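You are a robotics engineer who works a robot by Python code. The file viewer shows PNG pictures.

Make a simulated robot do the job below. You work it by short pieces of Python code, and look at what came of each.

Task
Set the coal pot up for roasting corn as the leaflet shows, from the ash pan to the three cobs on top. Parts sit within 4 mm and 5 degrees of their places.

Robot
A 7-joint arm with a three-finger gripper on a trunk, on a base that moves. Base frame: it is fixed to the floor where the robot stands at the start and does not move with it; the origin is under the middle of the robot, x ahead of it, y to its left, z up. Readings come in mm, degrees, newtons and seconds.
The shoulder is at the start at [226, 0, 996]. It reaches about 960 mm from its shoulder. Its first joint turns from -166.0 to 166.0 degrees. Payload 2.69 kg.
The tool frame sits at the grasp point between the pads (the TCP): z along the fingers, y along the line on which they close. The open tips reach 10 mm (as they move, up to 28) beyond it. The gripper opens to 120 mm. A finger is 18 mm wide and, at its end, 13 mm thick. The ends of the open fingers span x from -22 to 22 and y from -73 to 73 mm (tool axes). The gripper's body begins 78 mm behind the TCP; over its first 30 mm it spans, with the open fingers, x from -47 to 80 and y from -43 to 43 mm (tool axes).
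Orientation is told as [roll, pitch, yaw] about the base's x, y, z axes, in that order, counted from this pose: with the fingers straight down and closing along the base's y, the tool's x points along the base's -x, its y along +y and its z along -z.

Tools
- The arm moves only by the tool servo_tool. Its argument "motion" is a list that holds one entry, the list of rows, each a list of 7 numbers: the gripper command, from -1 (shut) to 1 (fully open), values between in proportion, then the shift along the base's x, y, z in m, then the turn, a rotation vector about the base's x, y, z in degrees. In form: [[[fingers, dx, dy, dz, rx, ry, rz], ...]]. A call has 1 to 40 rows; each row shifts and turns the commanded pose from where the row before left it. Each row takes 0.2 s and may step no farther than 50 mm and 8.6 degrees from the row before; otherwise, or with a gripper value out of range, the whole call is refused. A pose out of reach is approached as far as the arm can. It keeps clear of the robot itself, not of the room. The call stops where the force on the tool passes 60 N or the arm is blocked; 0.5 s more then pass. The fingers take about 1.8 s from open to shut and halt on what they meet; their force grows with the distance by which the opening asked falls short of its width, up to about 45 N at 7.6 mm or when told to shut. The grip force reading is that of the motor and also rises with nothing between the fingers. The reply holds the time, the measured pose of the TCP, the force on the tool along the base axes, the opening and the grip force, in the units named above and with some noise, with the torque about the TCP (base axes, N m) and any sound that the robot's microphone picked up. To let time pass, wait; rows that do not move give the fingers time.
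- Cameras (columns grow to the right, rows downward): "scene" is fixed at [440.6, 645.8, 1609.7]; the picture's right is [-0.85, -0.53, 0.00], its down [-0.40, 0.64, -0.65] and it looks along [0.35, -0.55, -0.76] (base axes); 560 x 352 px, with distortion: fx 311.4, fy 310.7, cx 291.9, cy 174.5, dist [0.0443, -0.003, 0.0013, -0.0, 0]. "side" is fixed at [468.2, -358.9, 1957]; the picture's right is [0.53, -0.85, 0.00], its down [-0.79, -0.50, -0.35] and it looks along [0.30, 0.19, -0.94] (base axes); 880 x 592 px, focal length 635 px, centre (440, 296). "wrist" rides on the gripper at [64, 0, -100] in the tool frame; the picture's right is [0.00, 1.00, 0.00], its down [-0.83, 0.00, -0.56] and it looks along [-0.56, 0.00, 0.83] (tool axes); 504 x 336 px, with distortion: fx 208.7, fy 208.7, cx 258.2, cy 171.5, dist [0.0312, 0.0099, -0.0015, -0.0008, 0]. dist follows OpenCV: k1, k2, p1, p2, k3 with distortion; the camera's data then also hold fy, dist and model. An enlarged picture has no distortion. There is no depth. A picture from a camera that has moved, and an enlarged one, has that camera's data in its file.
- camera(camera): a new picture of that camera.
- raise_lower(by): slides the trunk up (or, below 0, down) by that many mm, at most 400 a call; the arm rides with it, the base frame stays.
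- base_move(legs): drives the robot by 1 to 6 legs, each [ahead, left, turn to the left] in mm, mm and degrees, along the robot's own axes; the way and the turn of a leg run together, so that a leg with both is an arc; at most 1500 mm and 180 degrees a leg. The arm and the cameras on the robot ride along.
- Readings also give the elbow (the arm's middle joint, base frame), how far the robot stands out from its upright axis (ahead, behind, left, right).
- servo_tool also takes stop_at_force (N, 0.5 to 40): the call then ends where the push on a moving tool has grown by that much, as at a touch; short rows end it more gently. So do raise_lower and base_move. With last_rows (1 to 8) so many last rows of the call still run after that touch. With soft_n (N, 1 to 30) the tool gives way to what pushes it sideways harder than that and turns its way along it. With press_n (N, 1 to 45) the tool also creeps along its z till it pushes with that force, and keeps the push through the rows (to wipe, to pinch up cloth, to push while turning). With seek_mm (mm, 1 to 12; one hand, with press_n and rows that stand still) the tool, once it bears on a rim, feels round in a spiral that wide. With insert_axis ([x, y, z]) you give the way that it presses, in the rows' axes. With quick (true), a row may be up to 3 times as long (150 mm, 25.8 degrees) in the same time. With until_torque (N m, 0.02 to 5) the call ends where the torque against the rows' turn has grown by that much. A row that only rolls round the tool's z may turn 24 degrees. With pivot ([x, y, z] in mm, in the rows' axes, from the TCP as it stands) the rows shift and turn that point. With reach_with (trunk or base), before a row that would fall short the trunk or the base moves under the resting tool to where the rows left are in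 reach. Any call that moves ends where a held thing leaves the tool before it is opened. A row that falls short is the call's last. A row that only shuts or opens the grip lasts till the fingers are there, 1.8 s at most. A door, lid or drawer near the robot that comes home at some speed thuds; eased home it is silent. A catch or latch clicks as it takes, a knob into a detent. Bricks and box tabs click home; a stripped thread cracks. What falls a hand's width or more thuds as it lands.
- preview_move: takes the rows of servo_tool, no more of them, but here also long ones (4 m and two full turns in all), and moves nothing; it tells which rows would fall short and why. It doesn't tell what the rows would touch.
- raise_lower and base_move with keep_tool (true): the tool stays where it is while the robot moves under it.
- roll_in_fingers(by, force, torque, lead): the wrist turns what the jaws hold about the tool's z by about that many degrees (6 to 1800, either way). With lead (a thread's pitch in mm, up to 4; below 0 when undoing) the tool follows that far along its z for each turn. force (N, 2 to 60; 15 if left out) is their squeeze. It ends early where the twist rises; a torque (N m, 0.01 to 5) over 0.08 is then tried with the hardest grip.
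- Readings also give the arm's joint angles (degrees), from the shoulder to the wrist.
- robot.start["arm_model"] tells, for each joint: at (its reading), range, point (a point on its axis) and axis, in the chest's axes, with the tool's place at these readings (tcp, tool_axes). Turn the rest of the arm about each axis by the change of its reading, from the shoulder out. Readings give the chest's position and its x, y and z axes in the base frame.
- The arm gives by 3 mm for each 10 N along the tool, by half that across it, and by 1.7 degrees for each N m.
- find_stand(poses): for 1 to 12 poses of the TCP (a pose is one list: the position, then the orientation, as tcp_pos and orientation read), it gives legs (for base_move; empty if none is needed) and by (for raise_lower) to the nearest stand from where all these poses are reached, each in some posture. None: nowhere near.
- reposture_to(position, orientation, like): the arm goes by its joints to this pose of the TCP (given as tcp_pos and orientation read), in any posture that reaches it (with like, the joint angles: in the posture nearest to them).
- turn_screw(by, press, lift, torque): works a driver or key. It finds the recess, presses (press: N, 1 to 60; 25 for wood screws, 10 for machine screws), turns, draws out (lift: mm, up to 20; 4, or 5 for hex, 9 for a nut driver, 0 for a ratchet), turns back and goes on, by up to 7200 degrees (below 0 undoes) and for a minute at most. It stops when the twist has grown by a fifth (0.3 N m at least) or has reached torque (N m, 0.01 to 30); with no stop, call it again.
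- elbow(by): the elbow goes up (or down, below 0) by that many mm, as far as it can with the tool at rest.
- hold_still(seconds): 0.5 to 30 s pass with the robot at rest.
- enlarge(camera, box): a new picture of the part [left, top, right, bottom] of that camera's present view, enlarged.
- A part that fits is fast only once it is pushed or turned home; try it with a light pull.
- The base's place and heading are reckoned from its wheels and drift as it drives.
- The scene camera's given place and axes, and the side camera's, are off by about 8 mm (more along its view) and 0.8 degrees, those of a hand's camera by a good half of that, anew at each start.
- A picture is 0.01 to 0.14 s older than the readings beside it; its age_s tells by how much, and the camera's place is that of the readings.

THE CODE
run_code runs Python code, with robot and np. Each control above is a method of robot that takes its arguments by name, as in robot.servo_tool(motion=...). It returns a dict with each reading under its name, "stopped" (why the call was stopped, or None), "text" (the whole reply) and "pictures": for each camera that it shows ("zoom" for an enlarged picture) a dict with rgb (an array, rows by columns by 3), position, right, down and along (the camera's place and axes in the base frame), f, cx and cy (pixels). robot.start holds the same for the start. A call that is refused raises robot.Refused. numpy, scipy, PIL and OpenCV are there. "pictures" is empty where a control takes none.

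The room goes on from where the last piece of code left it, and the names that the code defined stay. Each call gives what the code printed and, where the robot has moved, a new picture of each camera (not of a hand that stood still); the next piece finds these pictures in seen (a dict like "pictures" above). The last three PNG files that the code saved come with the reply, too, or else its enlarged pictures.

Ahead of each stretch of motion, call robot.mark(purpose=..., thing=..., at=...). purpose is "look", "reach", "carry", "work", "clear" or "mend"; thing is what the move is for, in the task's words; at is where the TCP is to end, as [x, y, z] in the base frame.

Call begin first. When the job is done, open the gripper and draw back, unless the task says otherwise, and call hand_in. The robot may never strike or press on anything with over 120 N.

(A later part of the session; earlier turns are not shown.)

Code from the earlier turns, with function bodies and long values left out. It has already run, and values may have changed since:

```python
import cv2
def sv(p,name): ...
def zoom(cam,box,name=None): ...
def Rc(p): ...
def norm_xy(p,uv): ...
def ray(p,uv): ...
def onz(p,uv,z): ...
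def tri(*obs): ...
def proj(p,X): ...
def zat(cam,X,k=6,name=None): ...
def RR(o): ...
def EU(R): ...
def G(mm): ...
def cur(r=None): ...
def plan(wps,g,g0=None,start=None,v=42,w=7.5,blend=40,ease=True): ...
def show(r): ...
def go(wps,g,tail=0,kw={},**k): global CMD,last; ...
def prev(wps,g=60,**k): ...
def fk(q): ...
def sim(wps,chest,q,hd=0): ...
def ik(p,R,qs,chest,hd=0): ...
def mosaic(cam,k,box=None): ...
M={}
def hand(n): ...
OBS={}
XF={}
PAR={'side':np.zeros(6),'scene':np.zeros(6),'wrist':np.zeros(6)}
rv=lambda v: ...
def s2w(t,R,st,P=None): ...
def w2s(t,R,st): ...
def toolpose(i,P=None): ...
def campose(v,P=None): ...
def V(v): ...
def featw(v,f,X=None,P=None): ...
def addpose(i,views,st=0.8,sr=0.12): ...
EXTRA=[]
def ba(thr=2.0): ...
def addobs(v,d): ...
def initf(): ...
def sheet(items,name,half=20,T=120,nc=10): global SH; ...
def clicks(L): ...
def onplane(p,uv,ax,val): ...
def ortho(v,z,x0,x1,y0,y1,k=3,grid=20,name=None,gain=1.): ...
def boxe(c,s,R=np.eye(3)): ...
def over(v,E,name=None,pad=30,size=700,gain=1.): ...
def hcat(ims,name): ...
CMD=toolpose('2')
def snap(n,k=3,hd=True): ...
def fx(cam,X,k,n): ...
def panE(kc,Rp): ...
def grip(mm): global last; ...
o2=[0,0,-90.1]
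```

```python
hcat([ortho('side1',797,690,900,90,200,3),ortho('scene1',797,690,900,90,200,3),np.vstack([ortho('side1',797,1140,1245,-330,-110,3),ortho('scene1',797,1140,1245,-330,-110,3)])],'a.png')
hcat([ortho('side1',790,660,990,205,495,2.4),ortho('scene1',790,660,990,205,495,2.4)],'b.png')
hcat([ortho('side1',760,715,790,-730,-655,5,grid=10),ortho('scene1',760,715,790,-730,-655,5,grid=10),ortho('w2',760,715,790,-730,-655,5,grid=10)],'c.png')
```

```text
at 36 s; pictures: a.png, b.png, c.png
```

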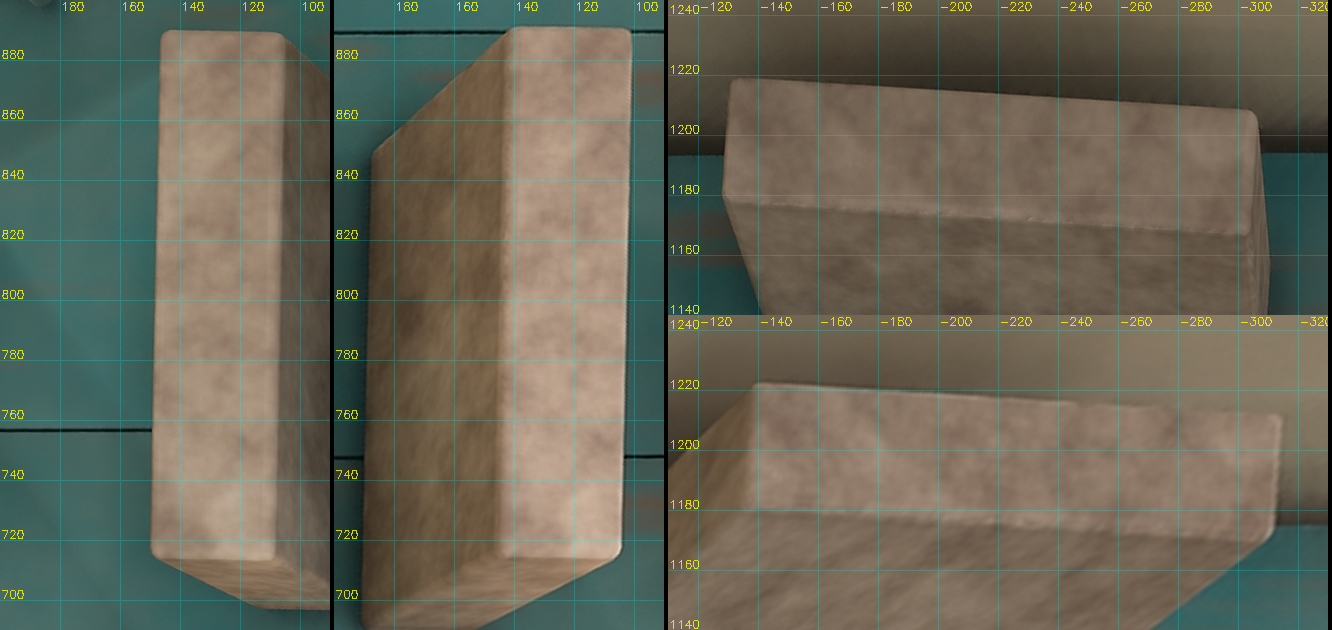

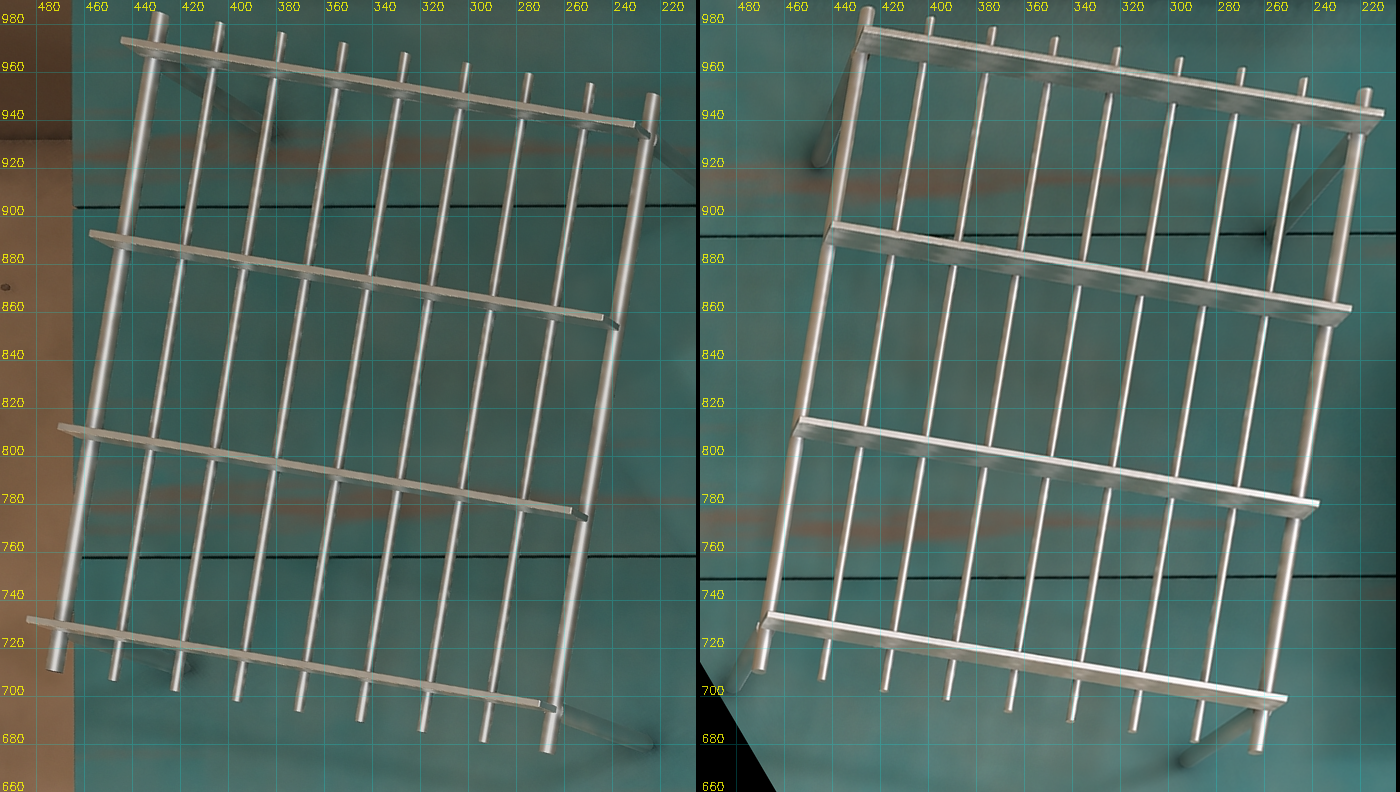

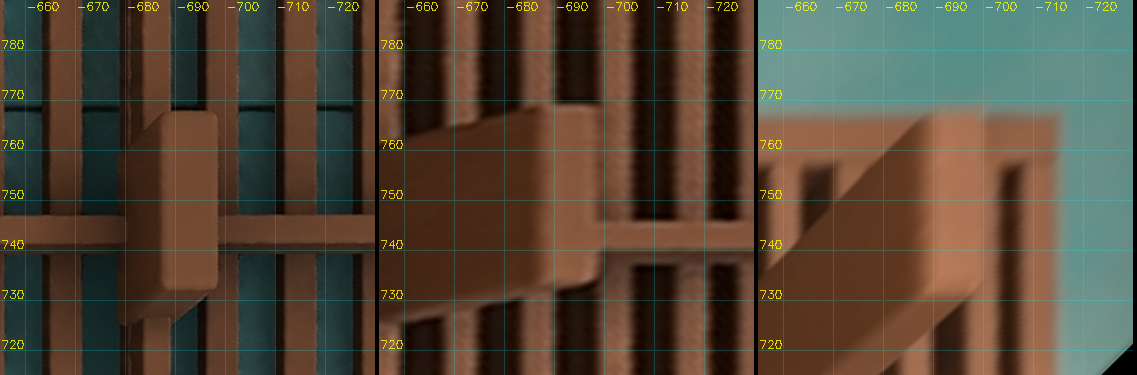

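```python
prev([((580,-137,775),o2),((570,-220,850),[0,0,-105]),((620,-610,880),[0,0,-180])])
Y=lambda a:[0,0,a]
qb=sim([((620,-610,880),Y(-180)),((751,-692,810),None),((751,-692,765),None),((765,-660,940),None),((772,-137,940),None),((772,-137,860),None),((772,-137,950),None),((800,127,920),None),((800,127,812),None),((800,127,990),None),((772,-10,990),None),((772,-10,905),None),((1190,-216,870),Y(-93)),((1190,-216,812),None),((1140,-230,950),None),((772,-265,990),Y(-180)),((772,-265,905),None),((723,-186,870),[0,0,-90]),((723,-186,870),EU(rv([0,12,0])@RR([0,0,-90]))),((1095,-470,750),Y(-90)),((830,346,800),Y(-99))],[395,-215,1000],np.array([120,95,-80,110,-80,100,-20.]))
```

```text
16 every row is in reach
((620, -610, 880), [0, 0, -180]) err 0.0 [131.9  95.6 -75.2 118.2 -77.9 100.3 -11.8] elb [ 281.8 -503.8 1044. ] minz 1044
((751, -692, 810), None) err 0.0 [108.7  92.1 -85.4  93.8 -87.6  94.4 -14.7] elb [ 412.9 -566.9 1016.2] minz 1016
((751, -692, 765), None) err 0.0 [108.9  88.9 -88.9  94.3 -91.   91.2 -14.6] elb [ 411.7 -566.9  993.7] minz 994
((765, -660, 940), None) err 0.0 [106.4 102.3 -75.9  92.4 -76.7 103.2 -10.9] elb [ 429.2 -560.3 1085.4] minz 1023
((772, -137, 940), None) err 0.0 [ 61.9 113.7 -64.2 135.7 -55.5  89.4  79.1] elb [ 675.5 -485.2 1159. ] minz 1090
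((772, -137, 860), None) err 0.0 [ 60.  110.3 -76.9 141.6 -67.3  81.9  82.4] elb [ 692.1 -487.8 1132.5] minz 1132
((772, -137, 950), None) err 0.0 [ 61.  112.4 -62.4 134.7 -55.1  92.   79.9] elb [ 680.7 -485.4 1152.4] minz 1146
((800, 127, 920), None) err 0.0 [  9.1 112.1 -82.4 107.2 -66.7  90.3  99.6] elb [ 828.2 -233.2 1139.6] minz 1140
((800, 127, 812), None) err 0.0 [  8.1 104.9 -92.9 112.1 -77.2  81.8 102.7] elb [ 844.8 -229.2 1091. ] minz 1091
((800, 127, 990), None) err 0.0 [  7.8 113.1 -74.3 101.4 -63.9  99.6  99. ] elb [ 824.  -225.9 1149.9] minz 1118
((772, -10, 990), None) err 0.0 [ 30.3 108.4 -61.7 121.8 -58.8 102.5  99.7] elb [ 801.  -357.6 1129.8] minz 1130
((772, -10, 905), None) err 0.0 [ 31.  102.7 -71.3 129.3 -68.2  95.9 101.5] elb [ 810.9 -366.1 1090.5] minz 1091
((1190, -216, 870), [0, 0, -93]) err 0.0 [ 19.4  96.5 -82.5  38.5 -91.8  99.7 -67.6] elb [ 843.5 -300.5 1045.6] minz 1037
((1190, -216, 812), None) err 0.0 [ 21.2  91.9 -84.   42.4 -93.2  95.4 -65.8] elb [ 843.  -312.6 1015.4] minz 1015
((1140, -230, 950), None) err 0.0 [ 29.6 103.5 -81.2  54.9 -83.7 104.8 -59.8] elb [ 815.3 -357.2 1089.6] minz 1037
((772, -265, 990), [0, 0, -180]) err 0.0 [ 86.4 112.5 -56.3 131.4 -50.8  97.6  54.6] elb [ 544.9 -537.7 1155.6] minz 1100
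((772, -265, 905), None) err 0.0 [ 86.2 108.  -67.6 139.6 -61.6  89.9  57.1] elb [ 550.2 -550.2 1124.2] minz 1124
((723, -186, 870), [0, 0, -90]) err 15.4 [ 74.9 114.9 -70.8 147.  -59.1  79.7 -16.8] elb [ 611.  -516.8 1162.2] minz 1077
((723, -186, 870), array([-12.,   0., -90.])) err 0.0 [ 71.4 112.3 -75.6 142.9 -53.8  84.4 -19.3] elb [ 632.4 -516.7 1144.8] minz 1145
((1095, -470, 750), [0, 0, -90]) err 0.0 [ 53.8  94.3 -99.6  62.5 -81.8  83.5 -82.1] elb [ 735.4 -484.4 1021. ] minz 1021
((830, 346, 800), [0, 0, -99]) err 0.0 [-28.6  98.5 -98.2  61.6 -78.6  86.9   8.4] elb [ 791.4  -13.4 1048.2] minz 1031
at 36 s; pictures: scene, wrist, side
```

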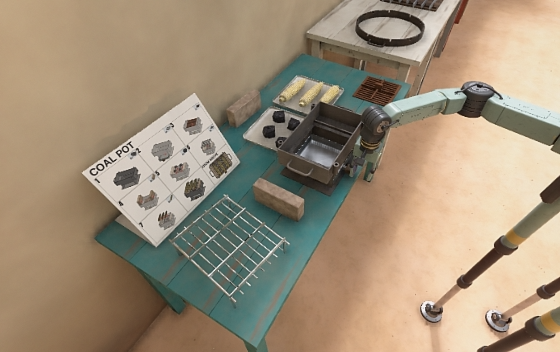

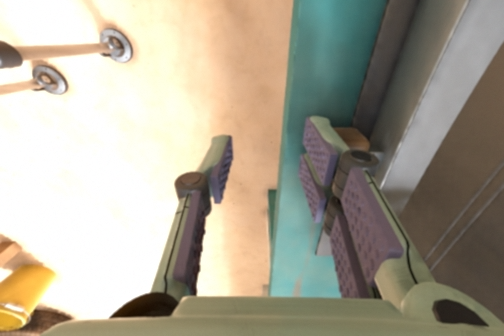

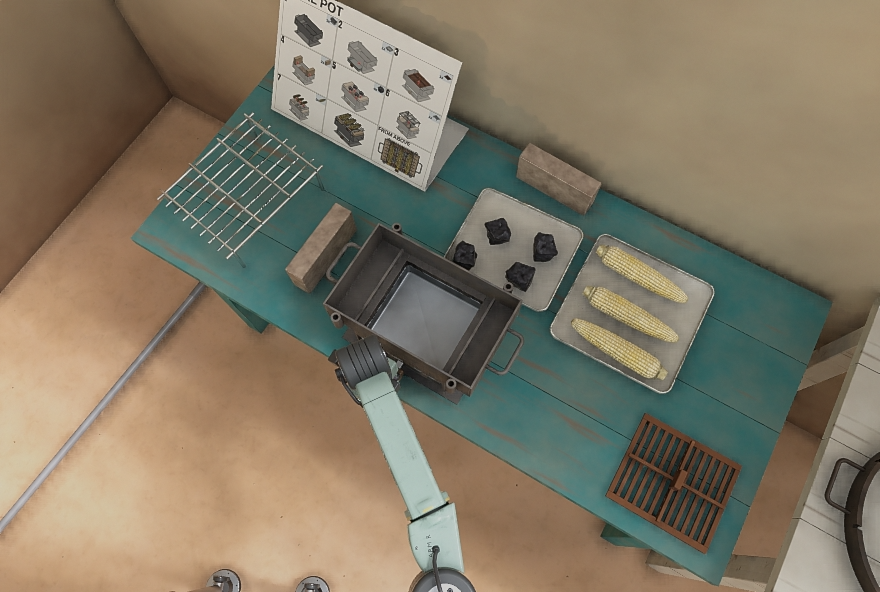

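```python
robot.mark(purpose='clear',thing='ash pan',at=[575,-170,820])
rows,poses=plan([((582,-137,775),o2),((570,-220,850),[0,0,-105]),((645,-600,870),[0,0,-180])],40)
for r_ in rows[:3]:r_[0]=G(48)
robot.mark(purpose='reach',thing='grate',at=[751,-692,763])
last=robot.servo_tool(motion=[rows]);CMD=poses[-1];show(last)
snap(11)
if not last['stopped']:
    last=robot.base_move(legs=[[288,204,46.5]],keep_tool=True);show(last);print(last['robot x, y, heading']);CMD=cur();STAND=2
    snap(12)
    hcat([M['hside11']['rgb'],M['hscene11']['rgb']],'a.png');hcat([M['hside12']['rgb'],M['hscene12']['rgb']],'b.png')
```

```text
{'stopped': None, 'time_s': 39.3, 'tcp_pos': [644.5, -600.5, 868.0], 'orientation': [-0.5, 0.1, 180.1], 'wrist_force': [-0.1, 0.8, -0.1], 'moment': [0.0, -0.02, 0.0], 'finger_gap': 39.5, 'finger_force': 0.1, 'joint angles': [-17.4, 97.6, -85.9, 44.6, -87.1, 98.4, -4.0], 'elbow': [291.8, -542.8, 1050.0], 'chest position': [-7.7, -204.6, 1000.0]}
pose 11 [ 644.1 -600.8  867.9] [-0.45, 0.05, -179.83] cmd diff [-0.9 -0.8 -2.1] [0.45, -0.05, 0.17]
{'stopped': None, 'time_s': 46.9, 'tcp_pos': [656.4, -594.9, 867.5], 'orientation': [-0.3, 0.2, -179.6], 'wrist_force': [-0.3, 1.1, 0.0], 'moment': [0.01, 0.0, -0.04], 'finger_gap': 39.5, 'finger_force': 0.0, 'joint angles': [105.8, 85.6, -71.2, 118.6, -84.4, 108.4, -6.7], 'elbow': [320.7, -524.8, 984.4], 'chest position': [406.0, -178.2, 1001.4]}
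[285.9, -134.9, -19.2]
pose 12 [ 656.3 -595.3  867.2] [-0.23, 0.24, -179.47] cmd diff [-0.1 -0.4 -0.3] [-0.06, -0.04, 0.13]
at 47 s; pictures: scene, wrist, side, a.png, b.png
```

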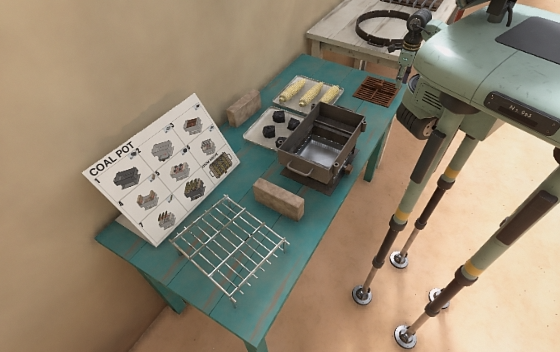

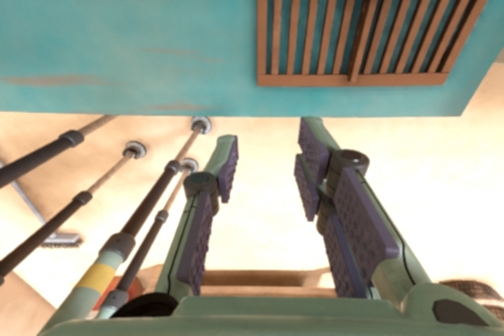

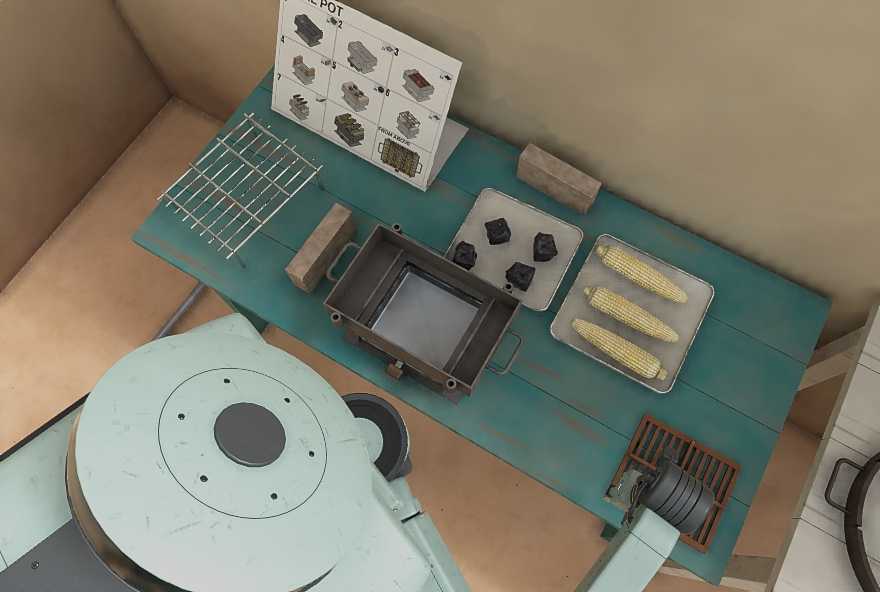

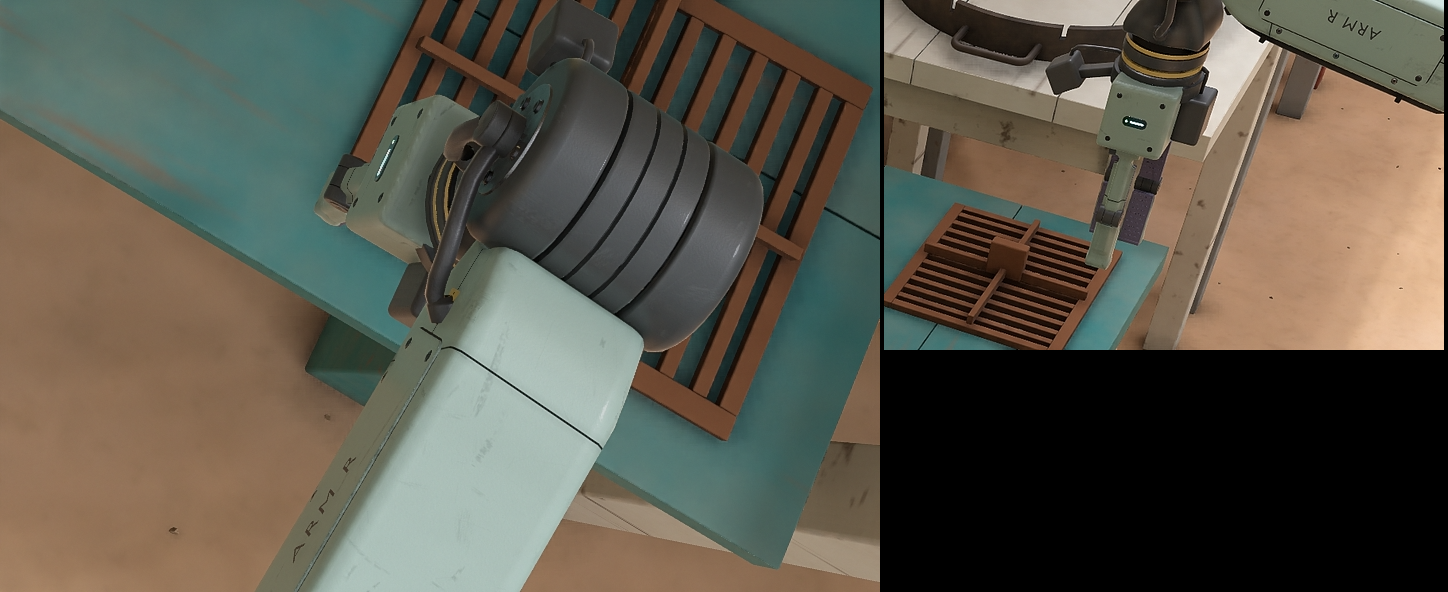

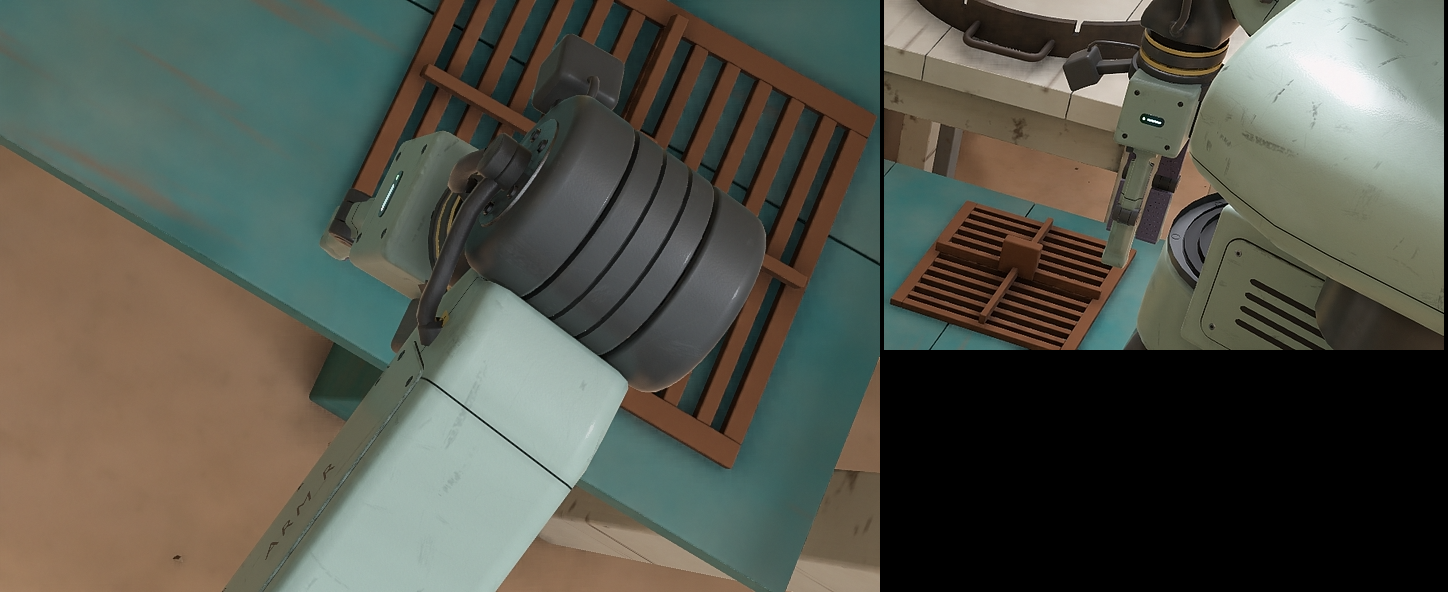

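```python
for i,(x,z) in enumerate([(-17,-127.5),(17,-127.5),(17,-91.5),(-17,-91.5)]):
    XF['@t%d'%(i+1)]=np.array([x,-42.5,z])
def sym(P,X):
    r=[]
    if all('@%s%d'%(a,i) in X for a in 'st' for i in (1,2,3,4)):
        for i in (1,2,3,4): r+=list((X['@s%d'%i]*[1,-1,1]-X['@t%d'%i])/.2)
        r+=list((X['@s1']*[-1,1,1]-X['@s2'])/.2)+list((X['@s4']*[-1,1,1]-X['@s3'])/.2)+list((X['@s1']-X['@s4'])[:2]/.2)
    return np.array(r)
EXTRA[:]=[sym]
def blob(v,u,r=5):
    g=M[v]['rgb'].astype(float).mean(2);u=np.array(u,float)
    for _ in range(3):
        x,y=int(round(u[0])),int(round(u[1]));w=g[y-r:y+r+1,x-r:x+r+1];bg=np.median(w);d=np.clip(bg-w-.3*(bg-w.min()),0,None);yy,xx=np.mgrid[-r:r+1,-r:r+1];d*=xx**2+yy**2<=r*r
        u=np.array([x+(d*xx).sum()/d.sum(),y+(d*yy).sum()/d.sum()])
    return tuple(u)
def screws(v,side,which=(1,2,3,4),off=(0,0),r=5):
    for i in which:
        f='@%s%d'%(side,i);OBS[v,f]=blob(v,proj(V(v),featw(v,f))[0]+off,r)
for v in ['hscene2','hscene4','hscene5','hscene6']:screws(v,'s')
addobs('hscene11',{f:blob('hscene11',(u[0]-884,u[1]),4) for f,u in {'@t2':(1119,96),'@t1':(1163,108),'@t4':(1150,150),'@t3':(1108,138)}.items()})
addobs('hscene12',{f:blob('hscene12',(u[0]-884,u[1]),4) for f,u in {'@t2':(1138,93),'@t1':(1180,105),'@t4':(1167,148),'@t3':(1125,136)}.items()})
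addobs('hside11',{f:blob('hside11',u) for f,u in {'@t3':(393,117),'@t2':(418,111),'@t1':(382,200),'@t4':(358,204)}.items()})
addobs('hside12',{f:blob('hside12',u) for f,u in {'@t3':(398,153),'@t2':(422,147),'@t1':(384,236),'@t4':(362,239)}.items()})
ba();print(PAR['st2'])
it=[(v,f) for v in ['w11','w12'] for f in ['gNL','gNR']]+[('w4','gNL'),('w4','gFL'),('w4','bNR'),('w7','gNL'),('w8','gNL'),('w5','gFL'),('w6','gFL')]+[(v,f) for v in ['side1','scene1'] for f in ['gNL','gNR','gFL','gFR']]+[('hside12','gFR'),('hside12','gNR')]
sheet(it,'a.png',half=15,T=150,nc=7)
```

```text
hs1 6 rms mm 0.40 []
hscene11 4 rms mm 0.25 []
hscene12 4 rms mm 0.16 []
hscene2 6 rms mm 0.46 []
hscene4 4 rms mm 0.13 []
hscene5 4 rms mm 0.10 []
hscene6 4 rms mm 0.11 []
hside11 4 rms mm 0.13 []
hside12 4 rms mm 0.31 []
hside2 2 rms mm 0.14 []
scene0 17 rms mm 0.46 []
w0 10 rms mm 0.39 []
w1 5 rms mm 0.74 []
w2 11 rms mm 0.32 []
zpan 4 rms mm 0.18 []
zpot 10 rms mm 0.40 []
[-8.3 -7.9  0.1 -0.  -0.  -0.6]
at 47 s; pictures: a.png
```

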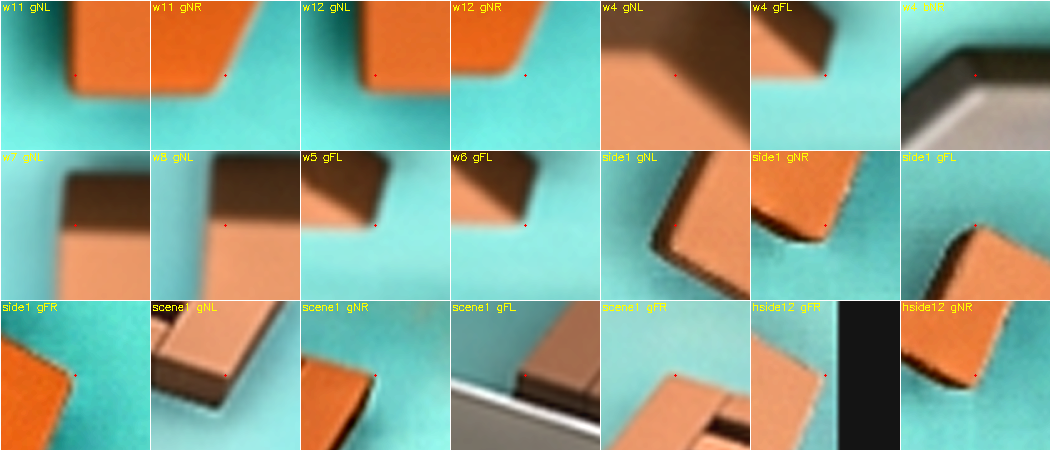

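```python
clicks([(74,96),(217,93),(366,94),(513,76),(652,51),(827,78),(977,88),(60,232),(206,219),(377,227),(526,224),(668,249),(824,240),(978,224),(74,375),(228,377),(374,375),(516,371),(668,373)])
for k in [k for k in OBS if k[0] in('zpan',) or (k[0] in ('zpot','scene0') and k[1][0] in 'sg')]+[('w0','sFR'),('w2','gNL')]:del OBS[k]
for f in ['sFL','sNL','sNR','sFR']:
    for v,r in [('side1',21),('scene1',13)]:
        g=M[v]['rgb'].astype(float).mean(2);u=proj(V(v),XF[f])[0];x,y=int(round(u[0])),int(round(u[1]));w=g[y-r:y+r+1,x-r:x+r+1]
        th=(w[r-2:r+3,r-2:r+3].mean()+np.percentile(w,75))/2+3;n,lab=cv2.connectedComponents((w<th).astype(np.uint8));yy,xx=np.nonzero(lab==lab[r,r]);OBS[v,f]=(x-r+xx.mean(),y-r+yy.mean());print(v,f,len(xx),np.array(OBS[v,f])-u)
import io,contextlib
def qba():
    with contextlib.redirect_stdout(io.StringIO()) as f: ba(1.2)
    print([l for l in f.getvalue().split('\n') if '(' in l])
qba()
for k in ['side','scene','wrist','st2']:print(k,PAR[k].round(2).tolist())
print({k:XF[k].round(1).tolist() for k in sorted(XF) if k[0]!='@'})
def W(p,o):  # world pose -> readings of the present stand
    return w2s(p,RR(o) if np.ndim(o)==1 else o,STAND)
gc=np.mean([XF[k] for k in ['gNL','gNR','gFL','gFR']],0);print(gc)
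t,R=toolpose('12');CMD=w2s(t,R,2)
robot.mark(purpose='reach',thing='grate',at=list(W([gc[0],gc[1],763],Y(-180))[0]))
go([W([gc[0],gc[1],806],Y(-180))],40,v=38)
snap(13)
def grateE(c,R=np.eye(3)): return boxe(c+R@[0,0,-4],[177.5,197.5,8],R)+boxe(c+R@[0,0,17.5],[36,12,35],R)
over('w13',grateE(gc),'a.png',size=1000)
```

```text
side1 sFL 547 [-0.2  1.1]
scene1 sFL 180 [ 0.1 -0.4]
side1 sNL 637 [-0.7  0.4]
scene1 sNL 223 [0.4 0.4]
side1 sNR 719 [0.5 0.6]
scene1 sNR 151 [ 0.4 -0.9]
side1 sFR 614 [1.5 0.6]
scene1 sFR 125 [ 0. -2.]
[]
side [-10.22, -10.79, -2.9, 0.26, 0.5, -1.69]
scene [8.15, -13.1, -6.44, 0.12, -0.14, -1.69]
wrist [2.72, -6.33, 0.9, 0.29, -0.31, -0.58]
st2 [-6.9, -8.84, 0.03, -0.0, -0.0, -0.78]
{'bFL': [877.5, -4.2, 721.3], 'bFR': [876.1, -272.8, 721.3], 'bNL': [668.5, -3.8, 721.3], 'bNR': [668.3, -272.5, 721.3], 'gFL': [836.7, -594.1, 725.4], 'gFR': [836.5, -790.5, 725.4], 'gNL': [659.0, -594.0, 725.4], 'gNR': [659.2, -790.1, 725.4], 'pFL': [866.8, 14.6, 873.2], 'pFR': [865.9, -292.1, 873.1], 'pNL': [677.3, 15.0, 873.3], 'pNR': [676.9, -291.1, 873.4], 'sFL': [876.1, -18.4, 873.7], 'sFR': [875.9, -258.2, 873.7], 'sNL': [668.3, -18.2, 873.7], 'sNR': [668.0, -257.8, 873.7]}
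[ 747.9 -692.2  725.4]
6 rows; cmd [ 762.4 -683.6  806. ] [  -0.    -0.  -179.2]
{'stopped': None, 'time_s': 48.6, 'tcp_pos': [762.0, -683.3, 807.0], 'orientation': [-0.1, -0.3, -179.6], 'wrist_force': [0.7, -1.0, -0.4], 'moment': [-0.01, -0.01, 0.01], 'finger_gap': 39.5, 'finger_force': 0.1, 'joint angles': [89.0, 93.3, -86.7, 94.1, -86.5, 93.4, -14.4], 'elbow': [420.0, -564.2, 1021.0], 'chest position': [406.1, -178.3, 999.2]}
pose 13 [ 761.7 -683.3  806.4] [-0.07, -0.27, -179.49] cmd diff [-0.6  0.4  0.5] [0.06, 0.27, -0.27]
at 49 s; pictures: scene, wrist, side, a.png
```

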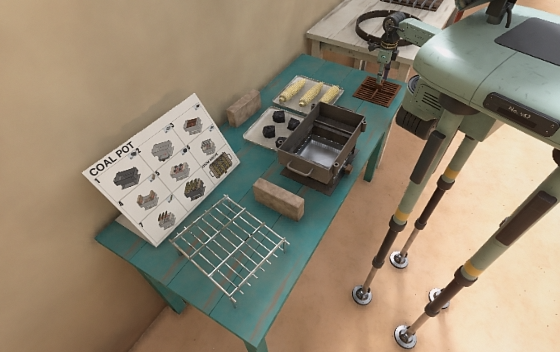

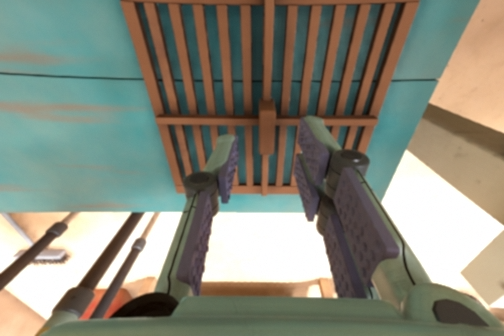

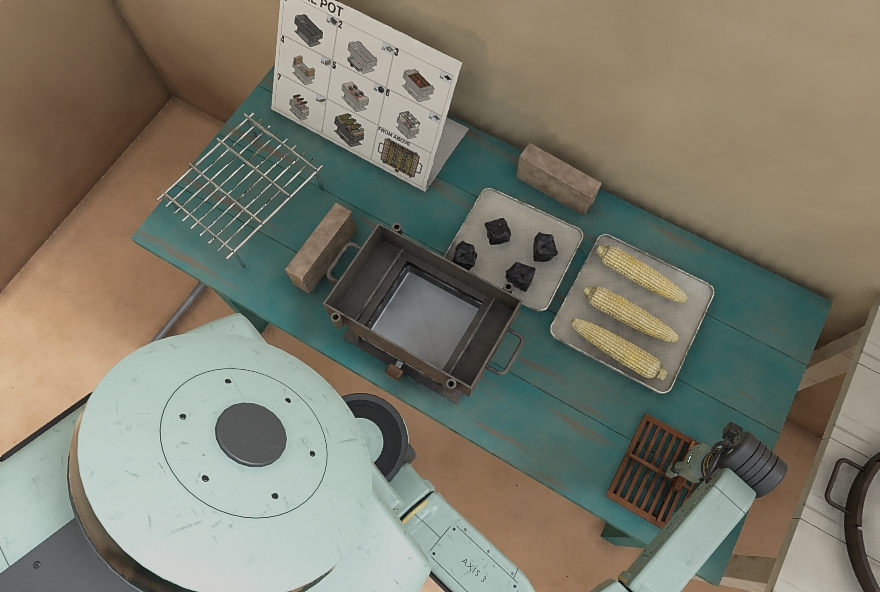

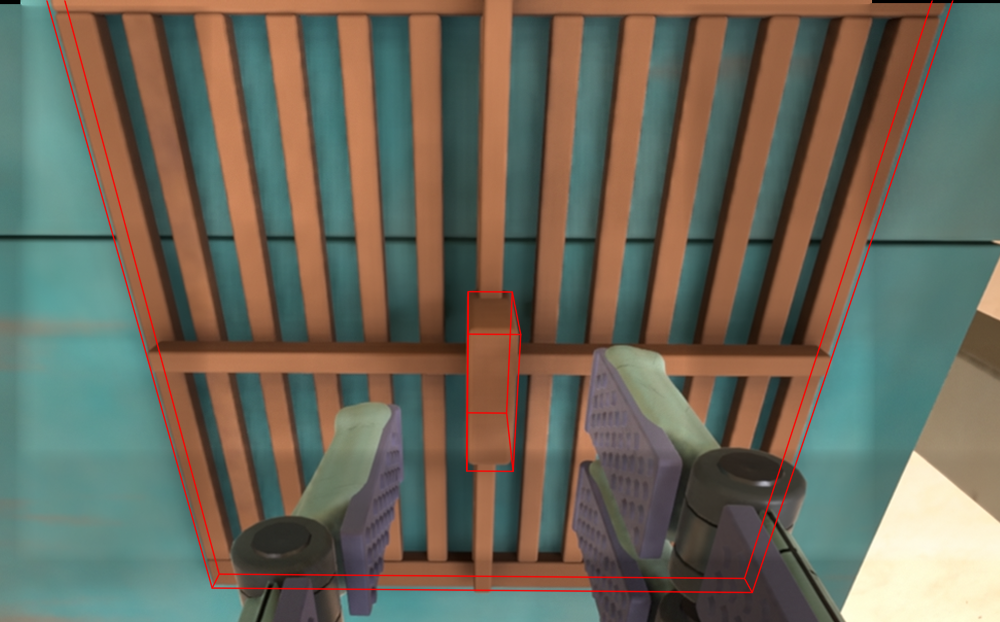

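```python
go([W([gc[0]+1,gc[1],768.5],Y(-179.8))],30,v=25);grip(0)
PC=np.mean([XF[k] for k in ['sFL','sNL','sNR','sFR']],0);print(PC)
if 8<last['finger_gap']<15:
    robot.mark(purpose='carry',thing='grate',at=list(W([PC[0],PC[1],860],Y(-180))[0]))
    wp=[W([gc[0]+3,gc[1]+10,860],Y(-180)),W([785,-480,950],Y(-180)),W([790,-270,952],Y(-180)),W([PC[0]+.5,PC[1],942],Y(-180))]
    if 'would fall short' not in prev(wp,0):
        go(wp,0,v=38,blend=70);snap(14)
        t,R=toolpose('14');E=grateE(t+[-.5,0,-43.5],R@RR(Y(-180)).T)
        potE=boxe(PC-[0,0,32],[189.5,306.5,63])
        over('w14',E+potE,'a.png',size=1200)
        fx('side',PC,3.5,'t1');fx('scene',PC,4.5,'t2');hcat([over('t1',E+potE,size=700),over('t2',E+potE,size=700)],'b.png')
```

```text
4 rows; cmd [ 763.4 -683.6  768.5] [  -0.   -0. -179.]
{'stopped': None, 'time_s': 49.7, 'tcp_pos': [763.0, -685.3, 769.5], 'orientation': [-0.1, -0.3, -179.1], 'wrist_force': [-0.1, -0.7, -0.1], 'moment': [-0.01, -0.01, 0.01], 'finger_gap': 29.3, 'finger_force': 0.0, 'joint angles': [88.7, 90.6, -89.8, 94.2, -89.4, 90.5, -14.8], 'elbow': [421.8, -561.7, 1004.5], 'chest position': [406.2, -178.3, 999.2]}
{'stopped': None, 'time_s': 50.9, 'tcp_pos': [762.9, -685.0, 769.4], 'orientation': [-0.1, -0.3, -179.1], 'wrist_force': [0.3, 0.4, 1.5], 'moment': [-0.02, 0.03, -0.02], 'finger_gap': 12.1, 'finger_force': 44.9, 'joint angles': [88.7, 90.6, -89.8, 94.2, -89.4, 90.5, -14.7], 'elbow': [421.8, -561.7, 1004.5], 'chest position': [406.2, -178.3, 999.2]}
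[ 772.  -138.1  873.7]
18 every row is in reach
20 rows; cmd [ 779.4 -129.3  942. ] [  -0.    -0.  -179.2]
{'stopped': None, 'time_s': 55.3, 'tcp_pos': [779.4, -128.7, 941.3], 'orientation': [0.0, 0.0, -179.3], 'wrist_force': [0.7, 0.1, -11.7], 'moment': [-0.01, -0.03, -0.02], 'finger_gap': 12.1, 'finger_force': 45.4, 'joint angles': [39.5, 109.3, -63.0, 135.3, -57.6, 93.7, 81.5], 'elbow': [700.6, -482.8, 1134.0], 'chest position': [407.2, -177.4, 999.9]}
pose 14 [ 779.3 -129.7  941.5] [-0.02, 0.02, -179.13] cmd diff [-0.2 -0.4 -0.4] [0.02, -0.02, 0.08]
at 55 s; pictures: scene, wrist, side, a.png, b.png
```

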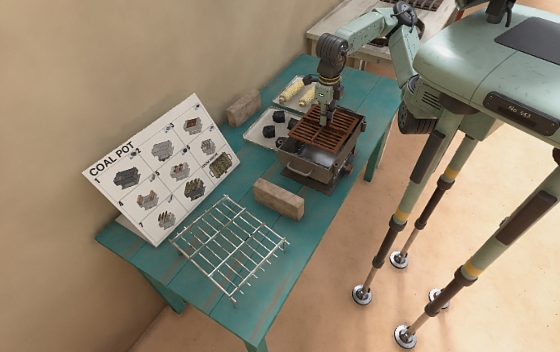

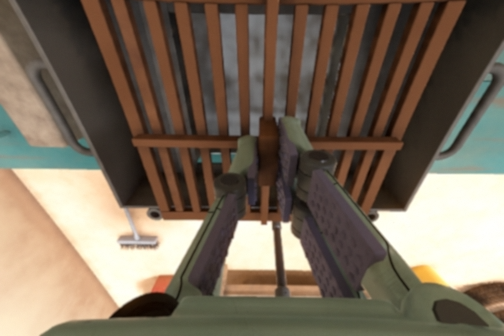

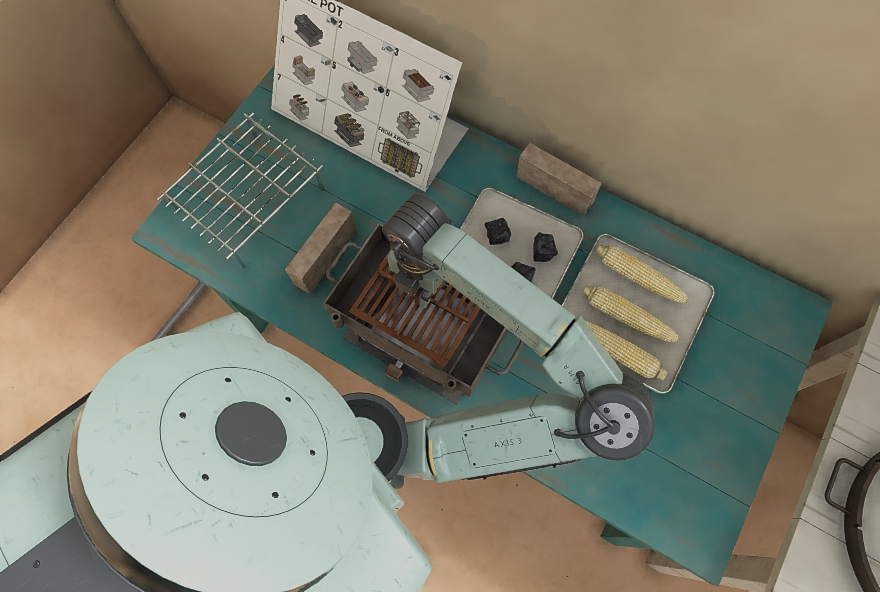

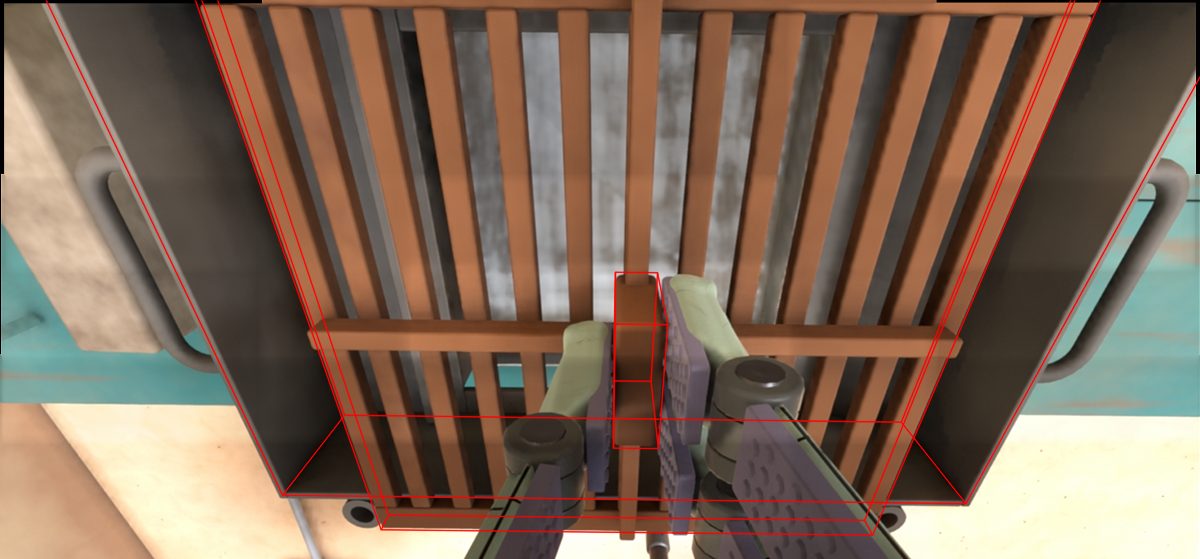

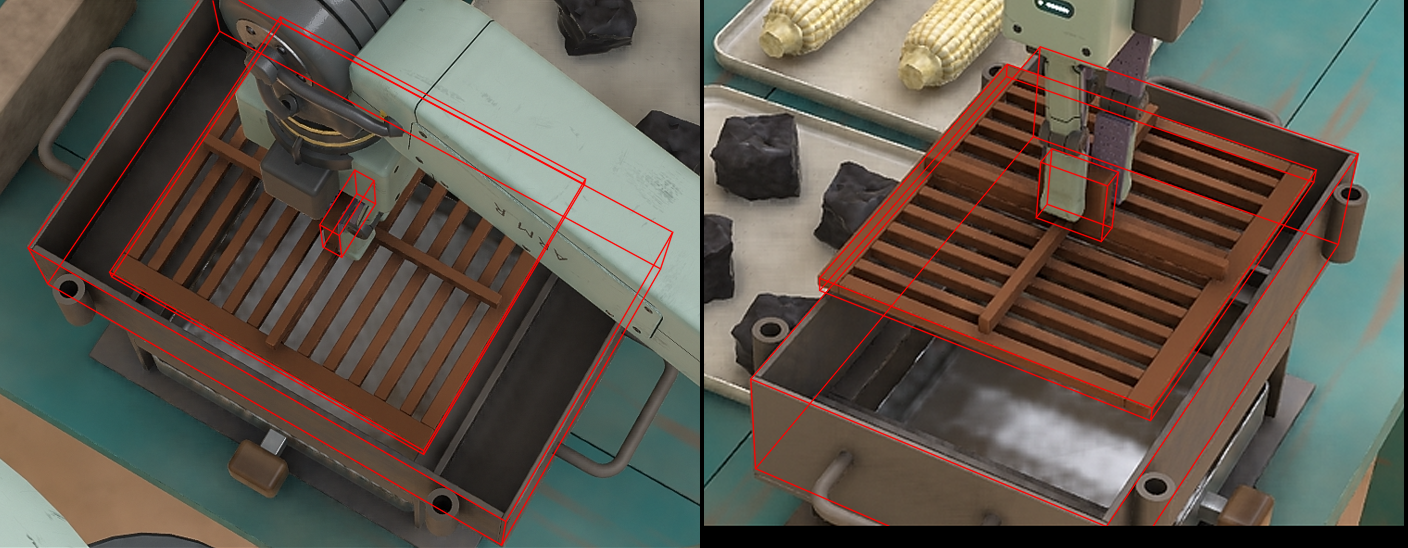

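```python
print('ledge',tri((V('zpot'),(611,273)),(V('scene0'),(819,304))),'divider',tri((V('zpot'),(643,263)),(V('scene0'),(817,272))),'bay floor',tri((V('zpot'),(703,296)),(V('scene0'),(843,247))))
hcat([ortho('side1',822,760,880,-300,-200,5,grid=10,gain=1.8),ortho('scene1',822,760,880,-300,-200,5,grid=10,gain=1.8),ortho('side1',822,760,880,-70,25,5,grid=10,gain=1.8)],'a.png')
hcat([ortho('side1',811,760,880,-300,-200,5,grid=10,gain=1.8),ortho('scene1',811,760,880,-300,-200,5,grid=10,gain=1.8),ortho('side1',811,760,880,-70,25,5,grid=10,gain=1.8)],'b.png')
hcat([ortho('t1',898,670,790,-250,-25,3,grid=10,gain=1.5),ortho('t2',898,670,880,-250,-25,3,grid=10,gain=1.5)],'c.png')
```

```text
ledge (array([ 850. , -223.6,  803.4]), [0.1, 0.1]) divider (array([ 861.1, -240. ,  819. ]), [0.3, 0.3]) bay floor (array([ 861.3, -283.6,  814.4]), [0.8, 0.8])
at 55 s; pictures: a.png, b.png, c.png
```

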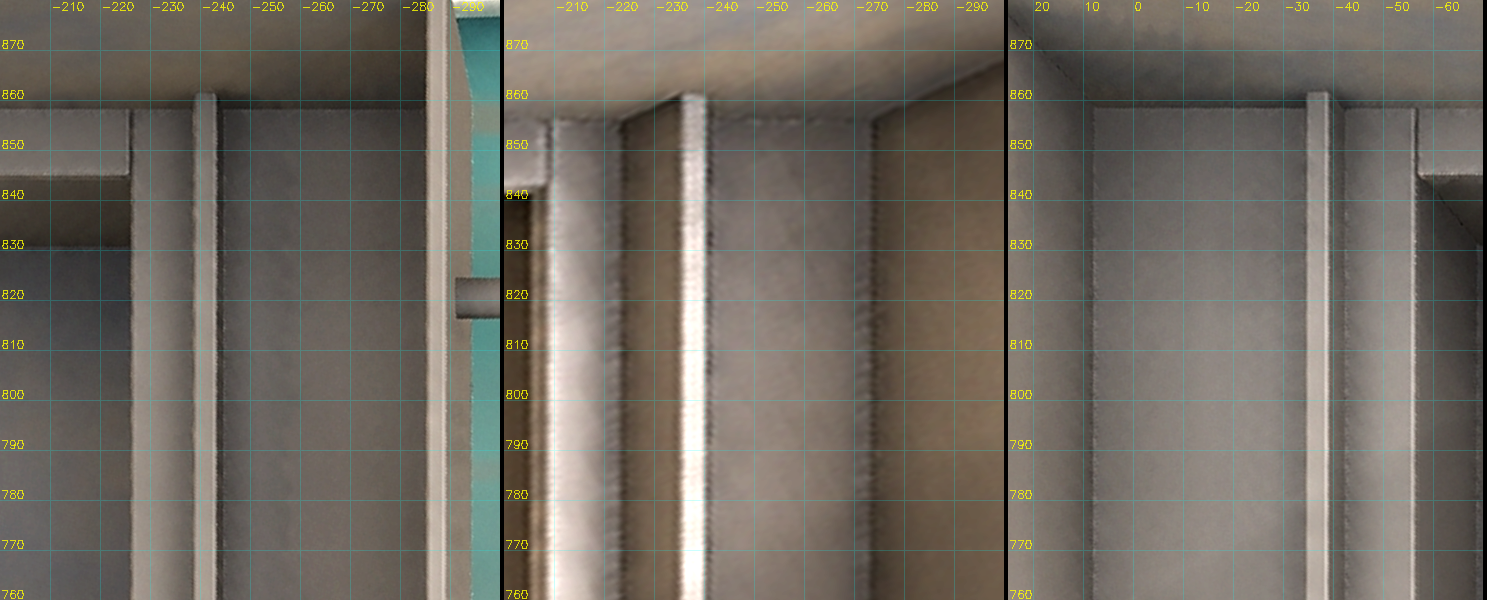

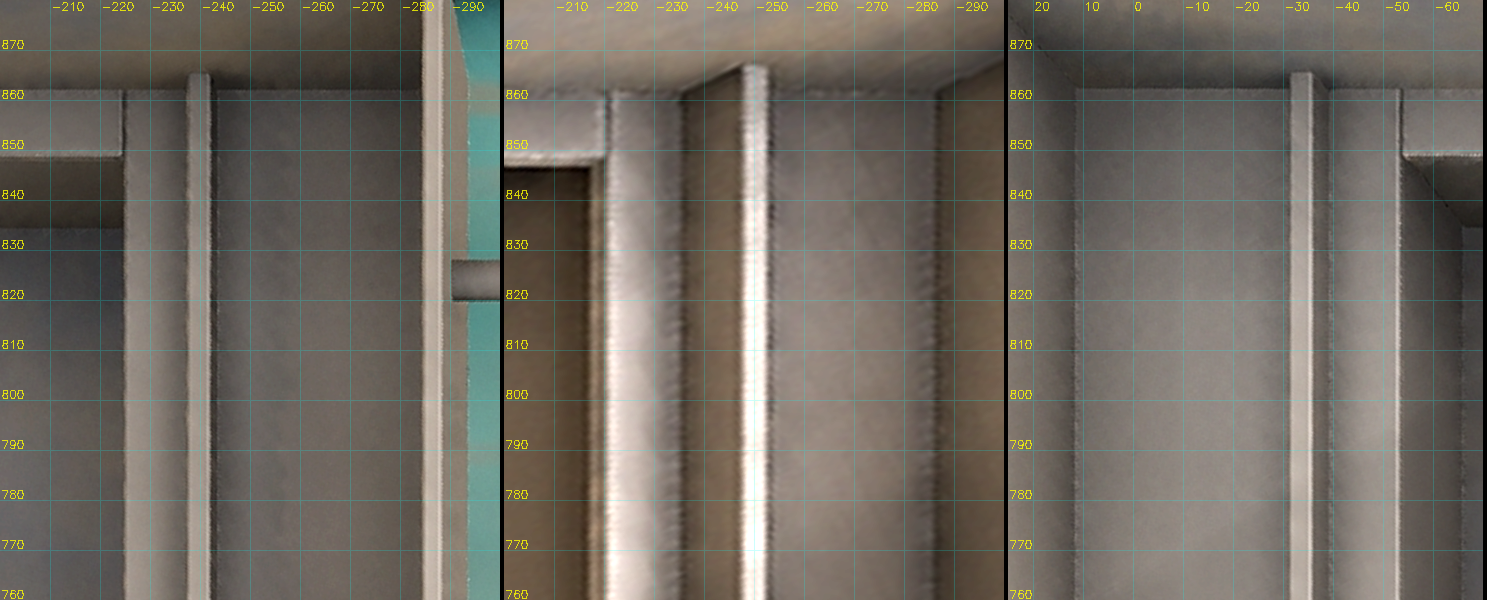

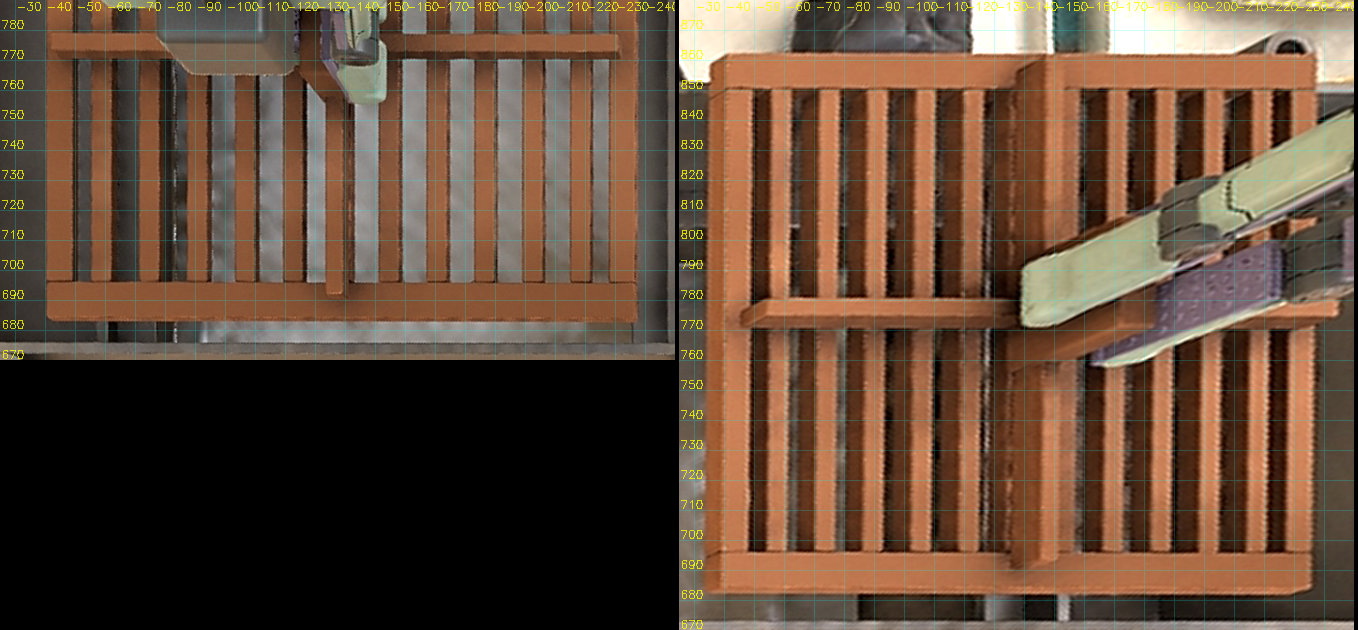

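```python
c0=CMD[0].copy()
go([(c0+[-.3,.4,-8],None),([c0[0]-.3,c0[1]+.4,858],None)],0,v=5,blend=3,ease=False,kw=dict(stop_at_force=8))
```

```text
17 rows; cmd [ 779.1 -128.9  858. ] [  -0.    -0.  -179.2]
{'stopped': None, 'time_s': 59.1, 'tcp_pos': [780.2, -129.0, 858.3], 'orientation': [-0.2, -0.1, -179.3], 'wrist_force': [0.1, -0.1, -11.5], 'moment': [0.0, -0.01, 0.0], 'finger_gap': 12.1, 'finger_force': 44.9, 'joint angles': [38.9, 105.7, -76.1, 141.3, -69.5, 86.0, 83.6], 'elbow': [709.2, -486.9, 1103.1], 'chest position': [407.2, -177.5, 1000.0]}
at 59 s; pictures: scene, wrist, side
```

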